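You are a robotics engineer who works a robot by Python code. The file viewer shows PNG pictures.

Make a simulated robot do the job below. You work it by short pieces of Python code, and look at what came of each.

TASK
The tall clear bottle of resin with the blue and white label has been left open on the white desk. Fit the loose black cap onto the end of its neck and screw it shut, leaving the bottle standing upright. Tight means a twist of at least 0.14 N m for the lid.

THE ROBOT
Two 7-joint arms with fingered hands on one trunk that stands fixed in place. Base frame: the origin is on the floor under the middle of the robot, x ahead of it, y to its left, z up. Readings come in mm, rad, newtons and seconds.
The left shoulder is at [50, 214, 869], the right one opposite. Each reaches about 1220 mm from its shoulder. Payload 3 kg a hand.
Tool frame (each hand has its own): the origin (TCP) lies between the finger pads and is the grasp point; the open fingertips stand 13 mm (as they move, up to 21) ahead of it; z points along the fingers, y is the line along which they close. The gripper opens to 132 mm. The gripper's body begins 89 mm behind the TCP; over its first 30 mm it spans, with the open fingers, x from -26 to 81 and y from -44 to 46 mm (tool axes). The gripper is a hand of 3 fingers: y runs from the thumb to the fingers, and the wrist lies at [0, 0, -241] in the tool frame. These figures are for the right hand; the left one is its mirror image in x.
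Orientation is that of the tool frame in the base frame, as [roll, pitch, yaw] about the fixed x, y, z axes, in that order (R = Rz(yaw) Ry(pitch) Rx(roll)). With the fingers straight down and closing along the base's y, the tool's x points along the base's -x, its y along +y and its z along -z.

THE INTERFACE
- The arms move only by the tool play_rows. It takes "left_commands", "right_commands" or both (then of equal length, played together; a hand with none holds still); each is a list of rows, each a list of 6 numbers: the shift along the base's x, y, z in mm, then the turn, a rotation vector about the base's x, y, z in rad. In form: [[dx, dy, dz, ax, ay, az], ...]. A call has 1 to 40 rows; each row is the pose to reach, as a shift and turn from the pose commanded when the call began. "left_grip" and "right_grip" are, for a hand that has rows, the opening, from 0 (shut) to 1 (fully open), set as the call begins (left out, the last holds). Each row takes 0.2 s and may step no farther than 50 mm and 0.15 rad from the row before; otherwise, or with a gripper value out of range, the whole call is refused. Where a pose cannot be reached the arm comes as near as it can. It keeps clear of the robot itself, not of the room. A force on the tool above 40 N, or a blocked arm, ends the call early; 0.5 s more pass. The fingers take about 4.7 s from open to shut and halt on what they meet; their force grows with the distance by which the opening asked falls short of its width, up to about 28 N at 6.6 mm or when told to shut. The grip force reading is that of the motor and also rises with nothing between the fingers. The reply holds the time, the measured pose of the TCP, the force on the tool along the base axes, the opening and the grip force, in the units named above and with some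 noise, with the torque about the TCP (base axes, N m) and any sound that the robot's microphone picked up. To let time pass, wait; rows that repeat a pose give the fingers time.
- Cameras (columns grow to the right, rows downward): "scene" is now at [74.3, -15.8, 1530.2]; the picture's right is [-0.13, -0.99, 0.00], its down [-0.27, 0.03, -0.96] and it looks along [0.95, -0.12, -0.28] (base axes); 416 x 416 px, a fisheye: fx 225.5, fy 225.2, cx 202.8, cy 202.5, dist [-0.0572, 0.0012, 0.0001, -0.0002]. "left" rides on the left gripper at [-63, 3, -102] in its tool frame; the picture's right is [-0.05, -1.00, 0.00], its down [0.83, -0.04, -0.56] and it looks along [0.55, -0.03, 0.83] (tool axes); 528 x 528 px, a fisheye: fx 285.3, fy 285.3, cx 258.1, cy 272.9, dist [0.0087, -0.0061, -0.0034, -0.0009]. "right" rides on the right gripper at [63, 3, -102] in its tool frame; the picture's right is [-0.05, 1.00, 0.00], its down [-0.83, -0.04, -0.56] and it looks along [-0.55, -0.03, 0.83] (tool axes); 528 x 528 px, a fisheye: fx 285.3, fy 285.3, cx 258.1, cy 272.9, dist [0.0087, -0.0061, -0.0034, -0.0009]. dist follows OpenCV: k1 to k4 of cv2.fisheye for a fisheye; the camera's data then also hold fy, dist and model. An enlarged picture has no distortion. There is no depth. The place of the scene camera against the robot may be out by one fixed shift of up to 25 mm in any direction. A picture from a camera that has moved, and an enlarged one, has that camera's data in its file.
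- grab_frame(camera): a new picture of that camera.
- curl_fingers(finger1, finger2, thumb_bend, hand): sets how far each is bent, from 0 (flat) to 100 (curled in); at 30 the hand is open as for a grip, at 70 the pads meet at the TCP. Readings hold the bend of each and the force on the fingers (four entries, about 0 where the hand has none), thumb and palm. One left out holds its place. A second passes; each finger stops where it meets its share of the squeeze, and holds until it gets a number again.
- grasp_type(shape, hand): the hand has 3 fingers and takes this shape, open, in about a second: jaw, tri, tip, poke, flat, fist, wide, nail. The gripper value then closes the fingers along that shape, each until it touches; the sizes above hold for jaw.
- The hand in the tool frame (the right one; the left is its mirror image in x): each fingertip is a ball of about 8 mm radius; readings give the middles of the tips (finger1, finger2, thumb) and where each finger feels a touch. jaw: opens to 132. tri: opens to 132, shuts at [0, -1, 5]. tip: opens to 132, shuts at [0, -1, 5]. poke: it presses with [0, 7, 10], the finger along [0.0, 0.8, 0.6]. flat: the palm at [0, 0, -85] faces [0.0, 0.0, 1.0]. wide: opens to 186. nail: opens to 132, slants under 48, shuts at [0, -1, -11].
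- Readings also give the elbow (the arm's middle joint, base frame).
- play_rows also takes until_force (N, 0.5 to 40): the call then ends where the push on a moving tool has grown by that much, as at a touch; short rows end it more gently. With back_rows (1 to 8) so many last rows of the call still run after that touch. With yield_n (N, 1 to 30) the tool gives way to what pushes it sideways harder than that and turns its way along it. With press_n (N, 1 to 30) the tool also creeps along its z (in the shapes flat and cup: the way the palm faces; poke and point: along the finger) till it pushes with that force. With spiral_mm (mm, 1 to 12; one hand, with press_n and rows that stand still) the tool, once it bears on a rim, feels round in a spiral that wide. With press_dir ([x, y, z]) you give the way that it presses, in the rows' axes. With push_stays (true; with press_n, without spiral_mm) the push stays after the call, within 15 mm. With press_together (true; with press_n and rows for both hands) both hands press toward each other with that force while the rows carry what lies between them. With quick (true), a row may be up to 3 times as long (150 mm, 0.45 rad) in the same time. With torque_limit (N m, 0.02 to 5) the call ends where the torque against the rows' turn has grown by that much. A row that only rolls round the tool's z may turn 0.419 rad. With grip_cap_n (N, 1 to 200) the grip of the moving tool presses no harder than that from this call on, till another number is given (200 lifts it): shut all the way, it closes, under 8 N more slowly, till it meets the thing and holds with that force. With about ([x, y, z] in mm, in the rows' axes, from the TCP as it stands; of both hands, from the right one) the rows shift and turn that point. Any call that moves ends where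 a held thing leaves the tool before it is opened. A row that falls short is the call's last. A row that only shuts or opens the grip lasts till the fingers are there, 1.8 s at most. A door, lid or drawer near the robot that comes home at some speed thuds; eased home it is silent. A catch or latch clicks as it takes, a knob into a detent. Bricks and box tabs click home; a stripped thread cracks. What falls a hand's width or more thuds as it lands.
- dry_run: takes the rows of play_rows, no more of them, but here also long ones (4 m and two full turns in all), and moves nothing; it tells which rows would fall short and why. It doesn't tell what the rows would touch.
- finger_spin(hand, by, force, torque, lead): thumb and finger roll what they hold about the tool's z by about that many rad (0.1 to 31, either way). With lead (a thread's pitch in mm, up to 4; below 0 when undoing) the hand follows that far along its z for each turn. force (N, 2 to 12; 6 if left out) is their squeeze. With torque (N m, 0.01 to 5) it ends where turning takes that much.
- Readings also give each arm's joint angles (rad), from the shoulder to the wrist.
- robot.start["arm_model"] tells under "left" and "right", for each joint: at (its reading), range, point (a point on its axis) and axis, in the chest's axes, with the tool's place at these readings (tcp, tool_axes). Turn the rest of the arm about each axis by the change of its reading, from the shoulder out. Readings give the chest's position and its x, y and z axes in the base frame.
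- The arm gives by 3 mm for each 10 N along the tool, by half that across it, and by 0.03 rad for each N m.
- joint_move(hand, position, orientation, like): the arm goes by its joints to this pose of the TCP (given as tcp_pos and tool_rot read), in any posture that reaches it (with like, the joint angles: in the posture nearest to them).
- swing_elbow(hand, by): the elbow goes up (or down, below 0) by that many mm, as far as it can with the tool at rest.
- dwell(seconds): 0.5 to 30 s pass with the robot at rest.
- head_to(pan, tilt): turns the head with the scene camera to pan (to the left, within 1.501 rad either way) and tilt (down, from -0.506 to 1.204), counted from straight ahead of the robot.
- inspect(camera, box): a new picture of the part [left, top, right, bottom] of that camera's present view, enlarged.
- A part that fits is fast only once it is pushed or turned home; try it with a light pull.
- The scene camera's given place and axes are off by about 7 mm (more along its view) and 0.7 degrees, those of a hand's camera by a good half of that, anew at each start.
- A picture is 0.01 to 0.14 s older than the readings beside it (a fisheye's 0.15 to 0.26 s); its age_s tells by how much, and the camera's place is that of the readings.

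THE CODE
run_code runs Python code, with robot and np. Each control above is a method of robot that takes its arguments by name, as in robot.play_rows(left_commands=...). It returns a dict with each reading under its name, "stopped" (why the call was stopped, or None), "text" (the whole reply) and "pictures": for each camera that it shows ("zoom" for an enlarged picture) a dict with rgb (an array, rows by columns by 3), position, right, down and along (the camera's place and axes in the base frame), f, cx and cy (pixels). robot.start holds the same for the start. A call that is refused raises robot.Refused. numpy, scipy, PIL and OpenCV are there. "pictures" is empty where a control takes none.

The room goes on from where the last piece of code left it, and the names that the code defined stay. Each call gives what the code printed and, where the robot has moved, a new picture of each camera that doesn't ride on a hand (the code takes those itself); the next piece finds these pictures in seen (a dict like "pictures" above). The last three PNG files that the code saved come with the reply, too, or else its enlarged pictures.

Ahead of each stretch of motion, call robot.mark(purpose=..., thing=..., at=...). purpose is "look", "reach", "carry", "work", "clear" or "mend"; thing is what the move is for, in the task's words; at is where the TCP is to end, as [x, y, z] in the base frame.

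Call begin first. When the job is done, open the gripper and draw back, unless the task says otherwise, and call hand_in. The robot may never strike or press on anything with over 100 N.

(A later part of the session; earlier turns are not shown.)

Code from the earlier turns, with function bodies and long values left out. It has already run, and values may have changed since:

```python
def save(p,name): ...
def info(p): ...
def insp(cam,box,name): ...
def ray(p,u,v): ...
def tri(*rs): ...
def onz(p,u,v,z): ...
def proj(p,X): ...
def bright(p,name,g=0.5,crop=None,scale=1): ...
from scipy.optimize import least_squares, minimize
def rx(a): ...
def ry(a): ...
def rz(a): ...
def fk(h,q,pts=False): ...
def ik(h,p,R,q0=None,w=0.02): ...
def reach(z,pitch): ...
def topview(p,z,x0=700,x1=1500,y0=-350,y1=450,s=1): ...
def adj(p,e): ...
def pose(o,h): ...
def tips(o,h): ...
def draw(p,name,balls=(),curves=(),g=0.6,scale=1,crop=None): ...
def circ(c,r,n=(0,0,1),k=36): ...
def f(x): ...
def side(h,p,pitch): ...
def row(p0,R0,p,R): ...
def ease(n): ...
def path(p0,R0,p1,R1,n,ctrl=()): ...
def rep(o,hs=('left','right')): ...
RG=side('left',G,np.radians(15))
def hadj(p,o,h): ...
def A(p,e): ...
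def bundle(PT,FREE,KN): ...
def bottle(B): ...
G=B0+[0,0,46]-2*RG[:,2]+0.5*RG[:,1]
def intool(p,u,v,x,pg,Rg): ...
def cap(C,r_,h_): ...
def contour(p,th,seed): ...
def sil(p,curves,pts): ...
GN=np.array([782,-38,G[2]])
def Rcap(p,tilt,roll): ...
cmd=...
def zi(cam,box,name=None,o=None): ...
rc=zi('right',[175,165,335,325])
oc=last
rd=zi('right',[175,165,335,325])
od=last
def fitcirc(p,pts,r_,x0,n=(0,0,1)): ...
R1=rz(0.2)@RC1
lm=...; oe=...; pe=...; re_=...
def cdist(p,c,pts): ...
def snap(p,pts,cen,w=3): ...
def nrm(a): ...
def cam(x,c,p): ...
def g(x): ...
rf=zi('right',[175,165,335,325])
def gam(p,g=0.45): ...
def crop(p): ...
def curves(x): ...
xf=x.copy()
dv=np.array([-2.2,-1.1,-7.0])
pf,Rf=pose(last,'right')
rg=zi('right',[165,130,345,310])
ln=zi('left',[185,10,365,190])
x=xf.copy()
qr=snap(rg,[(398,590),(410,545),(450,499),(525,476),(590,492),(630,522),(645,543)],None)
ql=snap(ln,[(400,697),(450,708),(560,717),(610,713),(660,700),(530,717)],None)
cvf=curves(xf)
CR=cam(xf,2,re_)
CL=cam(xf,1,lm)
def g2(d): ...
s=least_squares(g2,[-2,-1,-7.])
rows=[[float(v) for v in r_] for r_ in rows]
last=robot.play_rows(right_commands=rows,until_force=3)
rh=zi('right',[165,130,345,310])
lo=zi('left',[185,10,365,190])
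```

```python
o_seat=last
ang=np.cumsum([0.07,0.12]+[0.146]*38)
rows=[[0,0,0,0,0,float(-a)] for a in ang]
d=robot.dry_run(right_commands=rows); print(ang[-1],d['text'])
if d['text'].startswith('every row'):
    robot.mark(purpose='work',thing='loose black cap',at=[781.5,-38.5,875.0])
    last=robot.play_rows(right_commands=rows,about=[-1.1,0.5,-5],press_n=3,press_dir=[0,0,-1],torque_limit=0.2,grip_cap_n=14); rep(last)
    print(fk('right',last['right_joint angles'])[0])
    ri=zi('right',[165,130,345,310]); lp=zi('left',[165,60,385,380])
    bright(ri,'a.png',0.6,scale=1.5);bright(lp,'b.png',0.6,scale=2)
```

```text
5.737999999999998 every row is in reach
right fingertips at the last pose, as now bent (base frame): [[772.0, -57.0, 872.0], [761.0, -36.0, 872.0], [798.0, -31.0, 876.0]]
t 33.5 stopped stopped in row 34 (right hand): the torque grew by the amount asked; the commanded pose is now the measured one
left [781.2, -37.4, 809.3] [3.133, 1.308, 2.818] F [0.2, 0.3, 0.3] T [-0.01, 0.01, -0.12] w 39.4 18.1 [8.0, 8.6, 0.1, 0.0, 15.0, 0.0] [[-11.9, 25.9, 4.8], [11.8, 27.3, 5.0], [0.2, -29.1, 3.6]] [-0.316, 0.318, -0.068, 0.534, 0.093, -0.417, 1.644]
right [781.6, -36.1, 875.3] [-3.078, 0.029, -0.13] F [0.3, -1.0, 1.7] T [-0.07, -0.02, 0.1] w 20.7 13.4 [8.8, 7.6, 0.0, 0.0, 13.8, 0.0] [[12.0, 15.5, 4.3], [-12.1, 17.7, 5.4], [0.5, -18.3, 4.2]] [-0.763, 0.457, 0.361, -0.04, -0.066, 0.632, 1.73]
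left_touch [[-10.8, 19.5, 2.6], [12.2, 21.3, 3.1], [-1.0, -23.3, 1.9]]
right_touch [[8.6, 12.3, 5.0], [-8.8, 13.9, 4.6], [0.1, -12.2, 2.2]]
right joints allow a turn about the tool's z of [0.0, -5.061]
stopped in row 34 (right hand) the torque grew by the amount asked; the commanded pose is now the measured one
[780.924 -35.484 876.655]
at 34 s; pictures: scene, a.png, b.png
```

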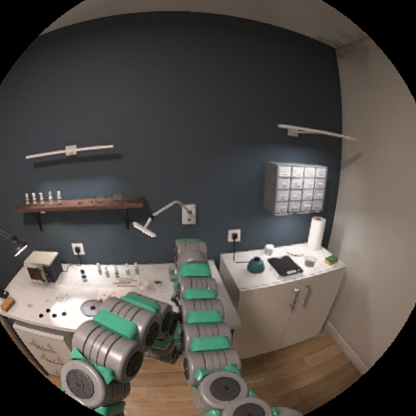

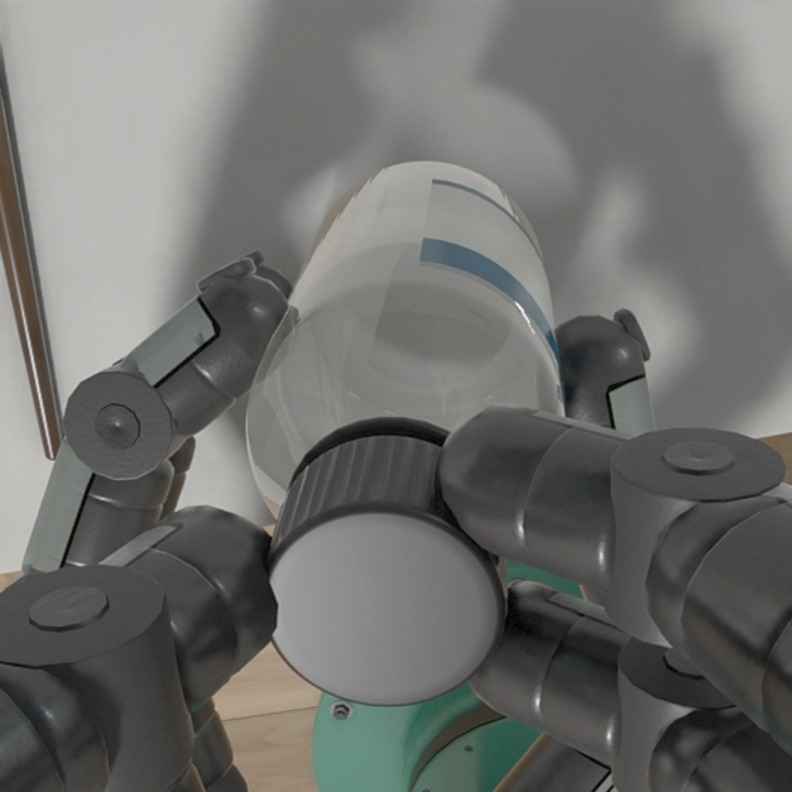

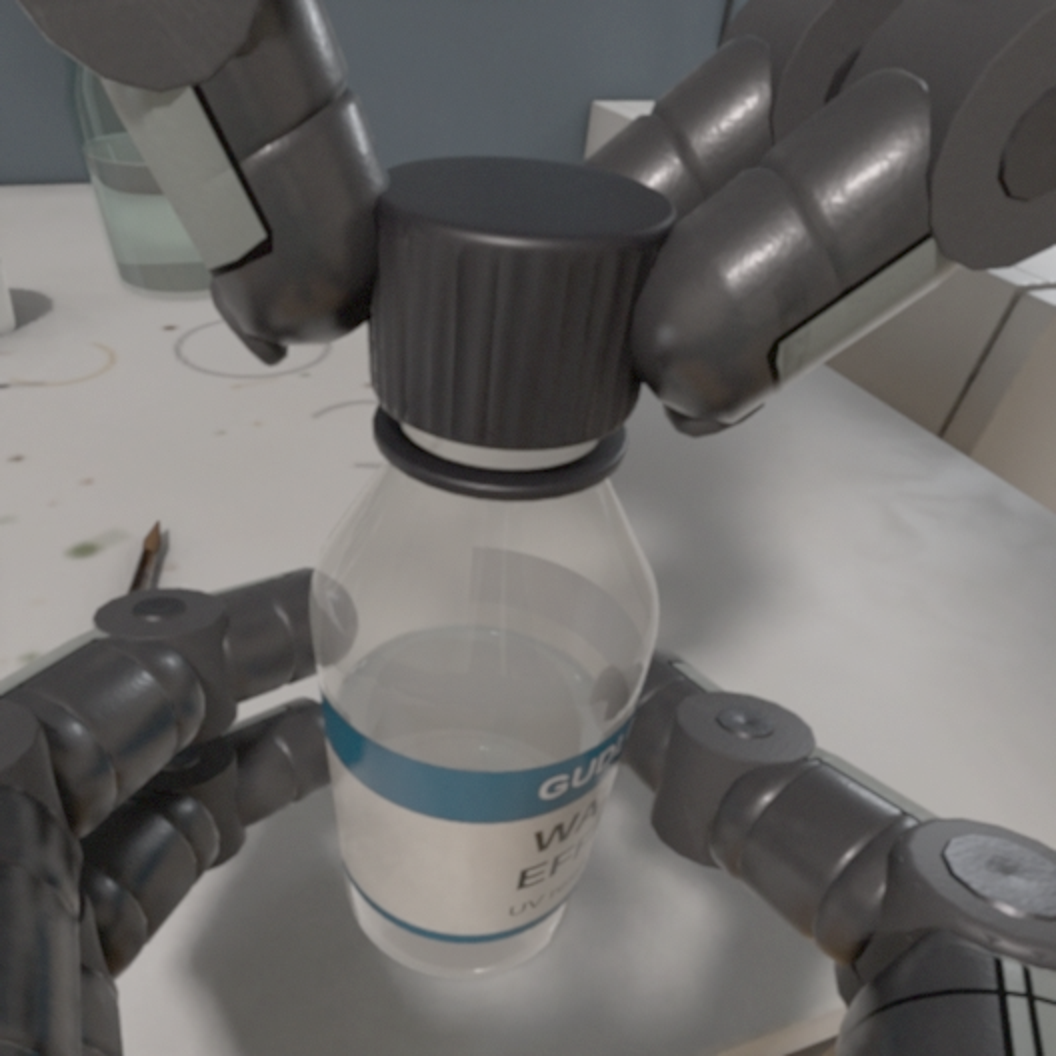

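```python
rows=[[0,0,0,0,0,float(-a)] for a in (0.015,0.03,0.045,0.06)]
d=robot.dry_run(right_commands=rows); print(d['text'])
if d['text'].startswith('every row'):
    last=robot.play_rows(right_commands=rows,about=[0.5,-1.1,-5],torque_limit=0.16); rep(last)
    lr=zi('left',[165,60,385,380]);bright(lr,'b.png',0.6,scale=2)
    gfr=robot.grab_frame(camera='left'); print(gfr.keys())
```

```text
every row is in reach
right fingertips at the last pose, as now bent (base frame): [[790.0, -54.0, 870.0], [766.0, -52.0, 870.0], [785.0, -19.0, 873.0]]
t 34.6 stopped None
left [781.1, -37.5, 809.3] [3.134, 1.309, 2.817] F [0.1, 0.9, 1.1] T [0.0, 0.01, -0.2] w 39.0 17.9 [8.3, 8.8, 0.0, 0.0, 14.7, 0.1] [[-11.9, 25.9, 4.8], [11.8, 27.3, 5.0], [-0.9, -28.1, 3.7]] [-0.316, 0.318, -0.068, 0.534, 0.091, -0.417, 1.644]
right [781.5, -36.0, 874.9] [-3.075, 0.026, -0.19] F [-0.6, -1.3, 4.4] T [-0.09, 0.01, 0.21] w 21.0 13.7 [8.6, 8.0, 0.1, 0.0, 13.3, 0.1] [[12.0, 15.5, 4.3], [-12.5, 18.7, 3.8], [0.5, -18.3, 4.2]] [-0.665, 0.412, 0.3, 0.033, -0.115, 0.574, 1.838]
left_touch [[-10.9, 19.9, 3.6], [12.6, 21.9, 2.7], [0.5, -22.7, 2.6]]
right_touch [[7.8, 12.3, 4.8], [-8.8, 13.8, 5.1], [0.8, -12.1, 3.6]]
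right joints allow a turn about the tool's z of [0.698, -5.061]
dict_keys(['stopped', 'text', 'taken', 'pictures'])
at 35 s; pictures: scene, b.png
```

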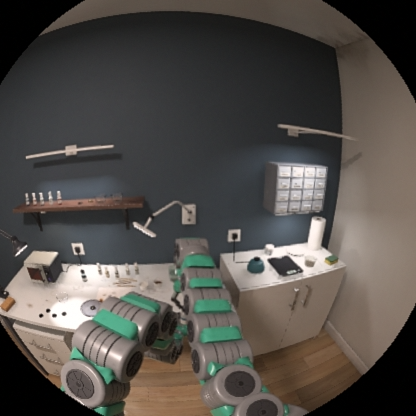

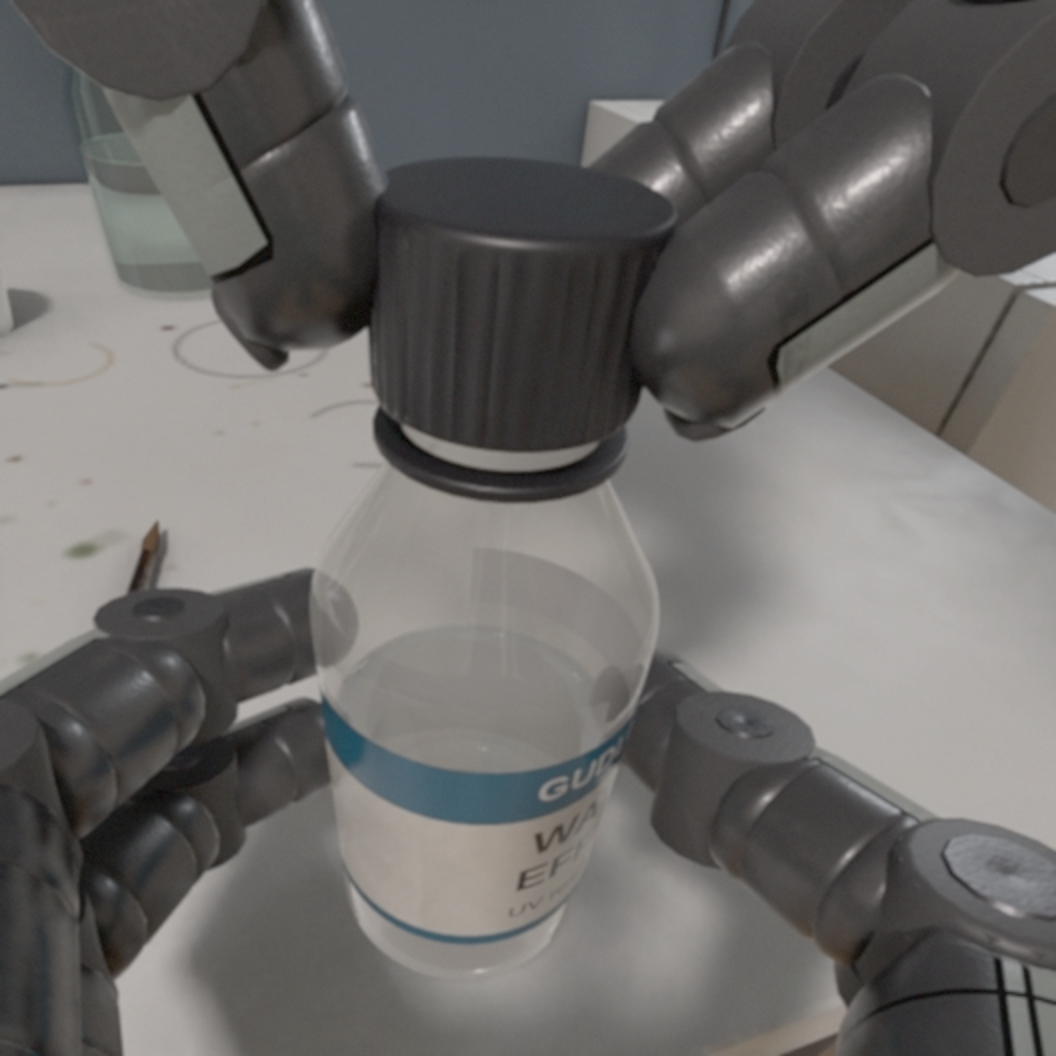

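```python
p0,R0=pose(last,'right'); p1=np.array([680,-270,1010.])
rows=path(p0,R0,p1,rz(0.6)@R0,14,[p0+[0,0,110]])
d=robot.dry_run(right_commands=rows); print(d['text'])
if d['text'].startswith('every row'):
    robot.mark(purpose='clear',thing='loose black cap',at=[float(v) for v in p1])
    last=robot.play_rows(right_commands=[[0]*6],right_grip=0.32); rep(last)
    if last['right_grip_width']>35:
        last=robot.play_rows(right_commands=rows,right_grip=0.5); rep(last)
    ls=zi('left',[195,60,350,215])
    x=xf.copy(); x[3:5]=0; x[:3]=x[5:8]-[0,0,14.5]
    CLs=dict(ls); 
    for k in ('position','right','down','along'): CLs[k]=CL[k]
    draw(CLs,'b.png',curves=[c[::3] for c in curves(x).values()],scale=2)
```

```text
every row is in reach
right fingertips at the last pose, as now bent (base frame): [[697.0, -280.0, 1005.0], [676.0, -292.0, 1006.0], [673.0, -254.0, 1008.0]]
t 36.0 stopped None
left [781.2, -37.6, 809.3] [3.136, 1.309, 2.824] F [0.0, -0.5, 0.2] T [-0.02, 0.03, -0.01] w 39.0 17.7 [8.0, 8.4, 0.1, 0.0, 15.9, 0.0] [[-11.9, 25.5, 5.0], [11.8, 27.3, 5.0], [-0.7, -28.3, 3.9]] [-0.319, 0.318, -0.066, 0.534, 0.098, -0.417, 1.642]
right [781.5, -36.0, 874.9] [-3.075, 0.026, -0.19] F [1.0, -0.8, -0.4] T [-0.03, 0.02, -0.03] w 42.1 0.1 [0.0, 0.0, 0.0, 0.0, 0.0, 0.0] [[11.5, 29.1, 5.3], [-12.3, 29.1, 4.9], [0.2, -30.2, 5.1]] [-0.665, 0.412, 0.3, 0.033, -0.115, 0.574, 1.838]
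left_mean force [-0.17, 0.26, 0.24]
left_touch [[-11.0, 19.2, 3.7], [11.0, 22.1, 2.5], [0.0, -23.1, 2.1]]
right_mean force [0.35, -0.16, 0.94]
right joints allow a turn about the tool's z of [0.698, -5.061]
t 39.3 stopped None
left [781.2, -37.5, 809.3] [3.136, 1.309, 2.823] F [0.3, -0.2, -0.1] T [0.04, -0.02, 0.0] w 39.5 17.6 [7.1, 8.7, 0.0, 0.0, 15.6, 0.0] [[-12.3, 26.3, 5.0], [11.8, 27.3, 5.0], [-0.2, -27.9, 4.0]] [-0.321, 0.318, -0.065, 0.534, 0.098, -0.417, 1.642]
right [678.8, -269.9, 1011.2] [-3.07, 0.026, 0.41] F [1.0, 0.3, -1.2] T [0.02, 0.01, 0.01] w 65.4 0.1 [0.1, 0.0, 0.2, 0.0, 0.0, 0.1] [[11.5, 41.3, 5.1], [-11.8, 41.1, 5.5], [-0.1, -41.6, 4.6]] [-0.26, 0.232, 0.246, 0.19, -0.323, 0.559, 1.073]
left_touch [[-10.0, 19.7, 3.3], [11.3, 22.3, 2.2], [-0.1, -23.2, 2.0]]
right joints allow a turn about the tool's z of [1.92, -4.014]
at 39 s; pictures: scene, b.png
```

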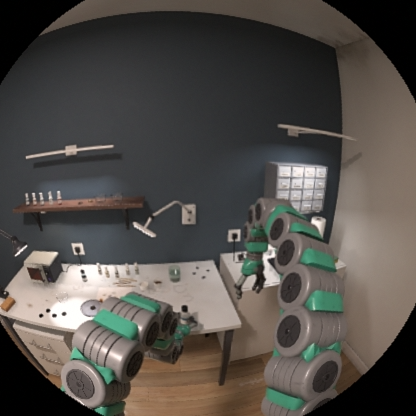

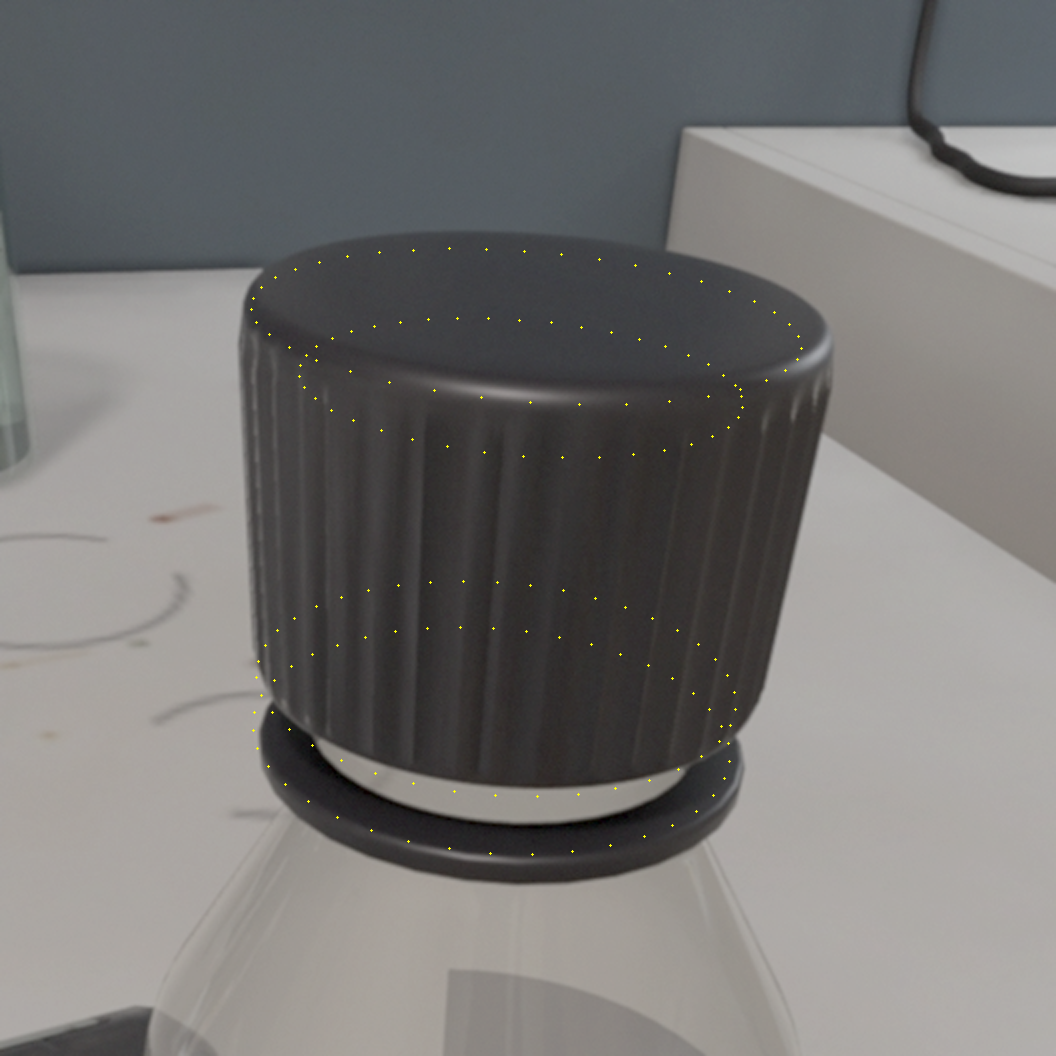

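```python
p0=GN+[0,0,-0.3]; p1=G+[0,0,5]
rows=path(p0,RG,p1,RG,16,[p0+[8,-3,42],p1+[-10,3,40]])
d=robot.dry_run(left_commands=rows); print(d['text'])
if d['text'].startswith('every row'):
    robot.mark(purpose='carry',thing='tall clear bottle of resin',at=[float(v) for v in G])
    last=robot.play_rows(left_commands=rows); rep(last,['left'])
    if last['stopped'] is None:
        last=robot.play_rows(left_commands=[[0,0,-k,0,0,0] for k in (2,3.5,4.5,5.2,5.8,6.4)],until_force=2.5); rep(last,['left'])
    save(robot.grab_frame(camera='left')['pictures']['left'],'a.png')
```

```text
every row is in reach
left fingertips at the last pose, as now bent (base frame): [[1071.0, -79.0, 825.0], [1065.0, -76.0, 802.0], [1051.0, -129.0, 814.0]]
t 42.8 stopped None
left [1056.3, -103.1, 814.1] [3.136, 1.309, 2.823] F [-0.6, 0.9, -1.4] T [-0.03, -0.04, 0.02] w 39.5 18.3 [7.0, 8.7, 0.0, 0.0, 15.6, 0.0] [[-12.3, 26.3, 5.0], [11.8, 27.3, 5.0], [-0.2, -27.9, 4.0]] [-0.262, 0.538, -0.028, 0.101, 0.051, -0.061, 1.52]
left_touch [[-12.2, 19.8, 2.8], [12.5, 22.1, 3.2], [0.2, -23.3, 1.2]]
left joints allow a turn about the tool's z of [6.283, -4.014]
t 44.2 stopped None
left [1055.5, -99.0, 808.9] [3.136, 1.311, 2.823] F [-0.6, 0.0, 1.1] T [0.01, 0.0, -0.03] w 39.5 18.5 [6.9, 8.4, 0.0, 0.0, 15.7, 0.0] [[-12.3, 26.3, 5.0], [11.8, 27.3, 5.0], [-0.2, -27.9, 4.0]] [-0.253, 0.539, -0.033, 0.103, 0.049, -0.065, 1.52]
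left_touch [[-10.9, 20.0, 2.8], [12.2, 22.0, 3.0], [-0.1, -22.9, 2.1]]
left joints allow a turn about the tool's z of [6.283, -3.84]
at 44 s; pictures: scene, a.png
```

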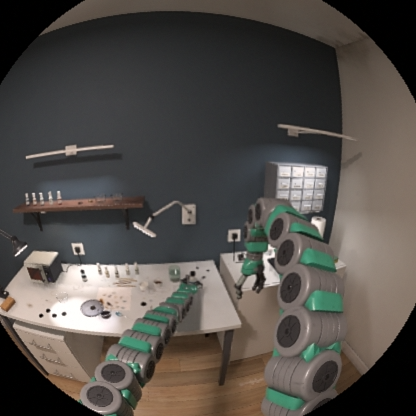

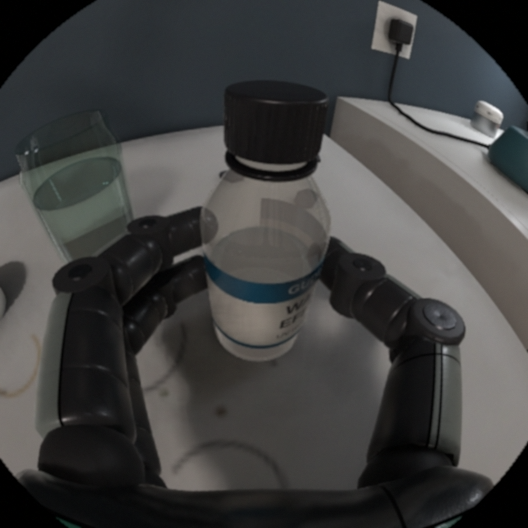

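```python
p0,R0=pose(last,'left'); p1=p0-190*R0[:,2]+[0,0,40]
rows=path(p0,R0,p1,R0,11,[p0-100*R0[:,2]])
d=robot.dry_run(left_commands=rows); print(d['text'])
robot.mark(purpose='clear',thing='tall clear bottle of resin',at=[float(v) for v in p1])
last=robot.play_rows(left_commands=[[0]*6],left_grip=0.55); rep(last,['left'])
if last['left_grip_width']>62 and d['text'].startswith('every row'):
    last=robot.play_rows(left_commands=rows,left_grip=0.8); rep(last)
zi('left',[170,70,350,250],'a.png'); zi('scene',[120,230,250,360],'b.png'); zi('scene',[176,262,212,298],'c.png')
```

```text
every row is in reach
left fingertips at the last pose, as now bent (base frame): [[896.0, -23.0, 908.0], [891.0, -20.0, 884.0], [876.0, -73.0, 896.0]]
t 45.6 stopped None
left [1054.6, -100.2, 809.0] [3.136, 1.309, 2.823] F [0.4, 0.0, -0.9] T [0.02, 0.0, 0.0] w 70.9 0.0 [0.0, 0.0, 0.1, 0.0, 0.1, 0.0] [[-11.9, 44.7, 5.0], [11.9, 43.4, 4.9], [0.2, -45.0, 3.4]] [-0.251, 0.541, -0.033, 0.101, 0.047, -0.065, 1.522]
left_mean force [0.15, 0.01, 0.9]
right_mean force [0.07, -0.31, 0.03]
left joints allow a turn about the tool's z of [6.283, -3.84]
t 48.1 stopped None
left [877.5, -45.4, 896.8] [3.134, 1.308, 2.82] F [0.5, 0.6, -0.3] T [0.02, 0.06, 0.01] w 102.7 0.1 [0.0, 0.1, 0.1, 0.1, 0.1, 0.0] [[-12.0, 61.5, 5.3], [12.1, 59.7, 4.4], [-0.2, -62.0, 4.1]] [-0.239, 0.305, -0.079, 0.438, 0.037, -0.279, 1.649]
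right [679.1, -269.9, 1010.9] [-3.07, 0.026, 0.41] F [-0.5, -0.5, 0.9] T [0.01, 0.03, -0.05] w 65.4 0.0 [0.1, 0.0, 0.1, 0.0, 0.0, 0.0] [[11.5, 41.3, 5.1], [-11.8, 41.1, 5.5], [-0.1, -41.6, 4.6]] [-0.26, 0.232, 0.246, 0.19, -0.321, 0.559, 1.073]
left joints allow a turn about the tool's z of [5.061, -1.92]
at 48 s; pictures: scene, a.png, b.png, c.png
```

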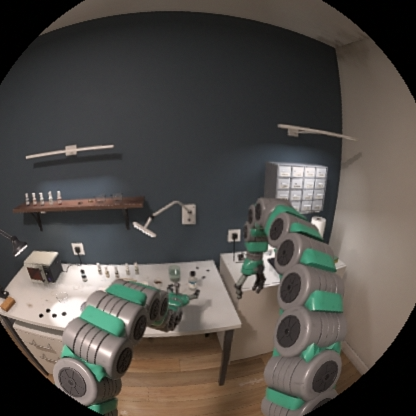

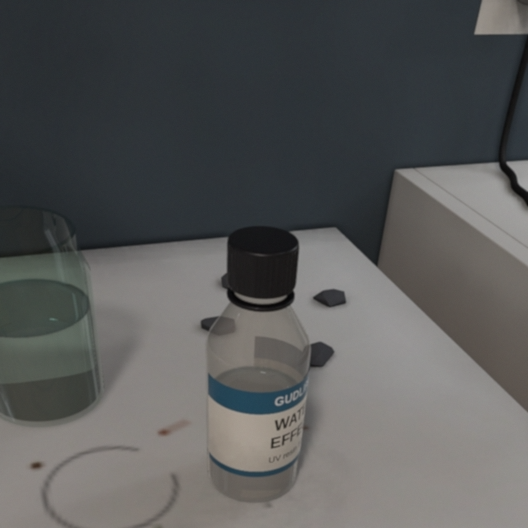

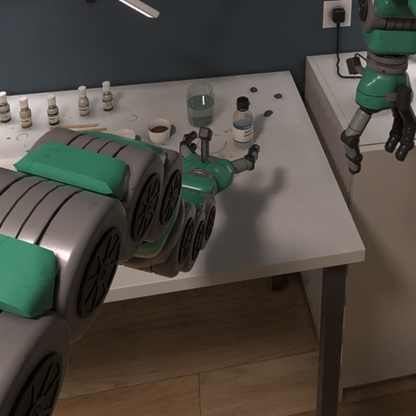

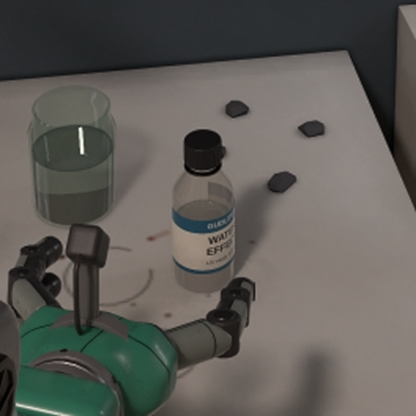

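Request:
hand_in()

```text
Handed in.
```

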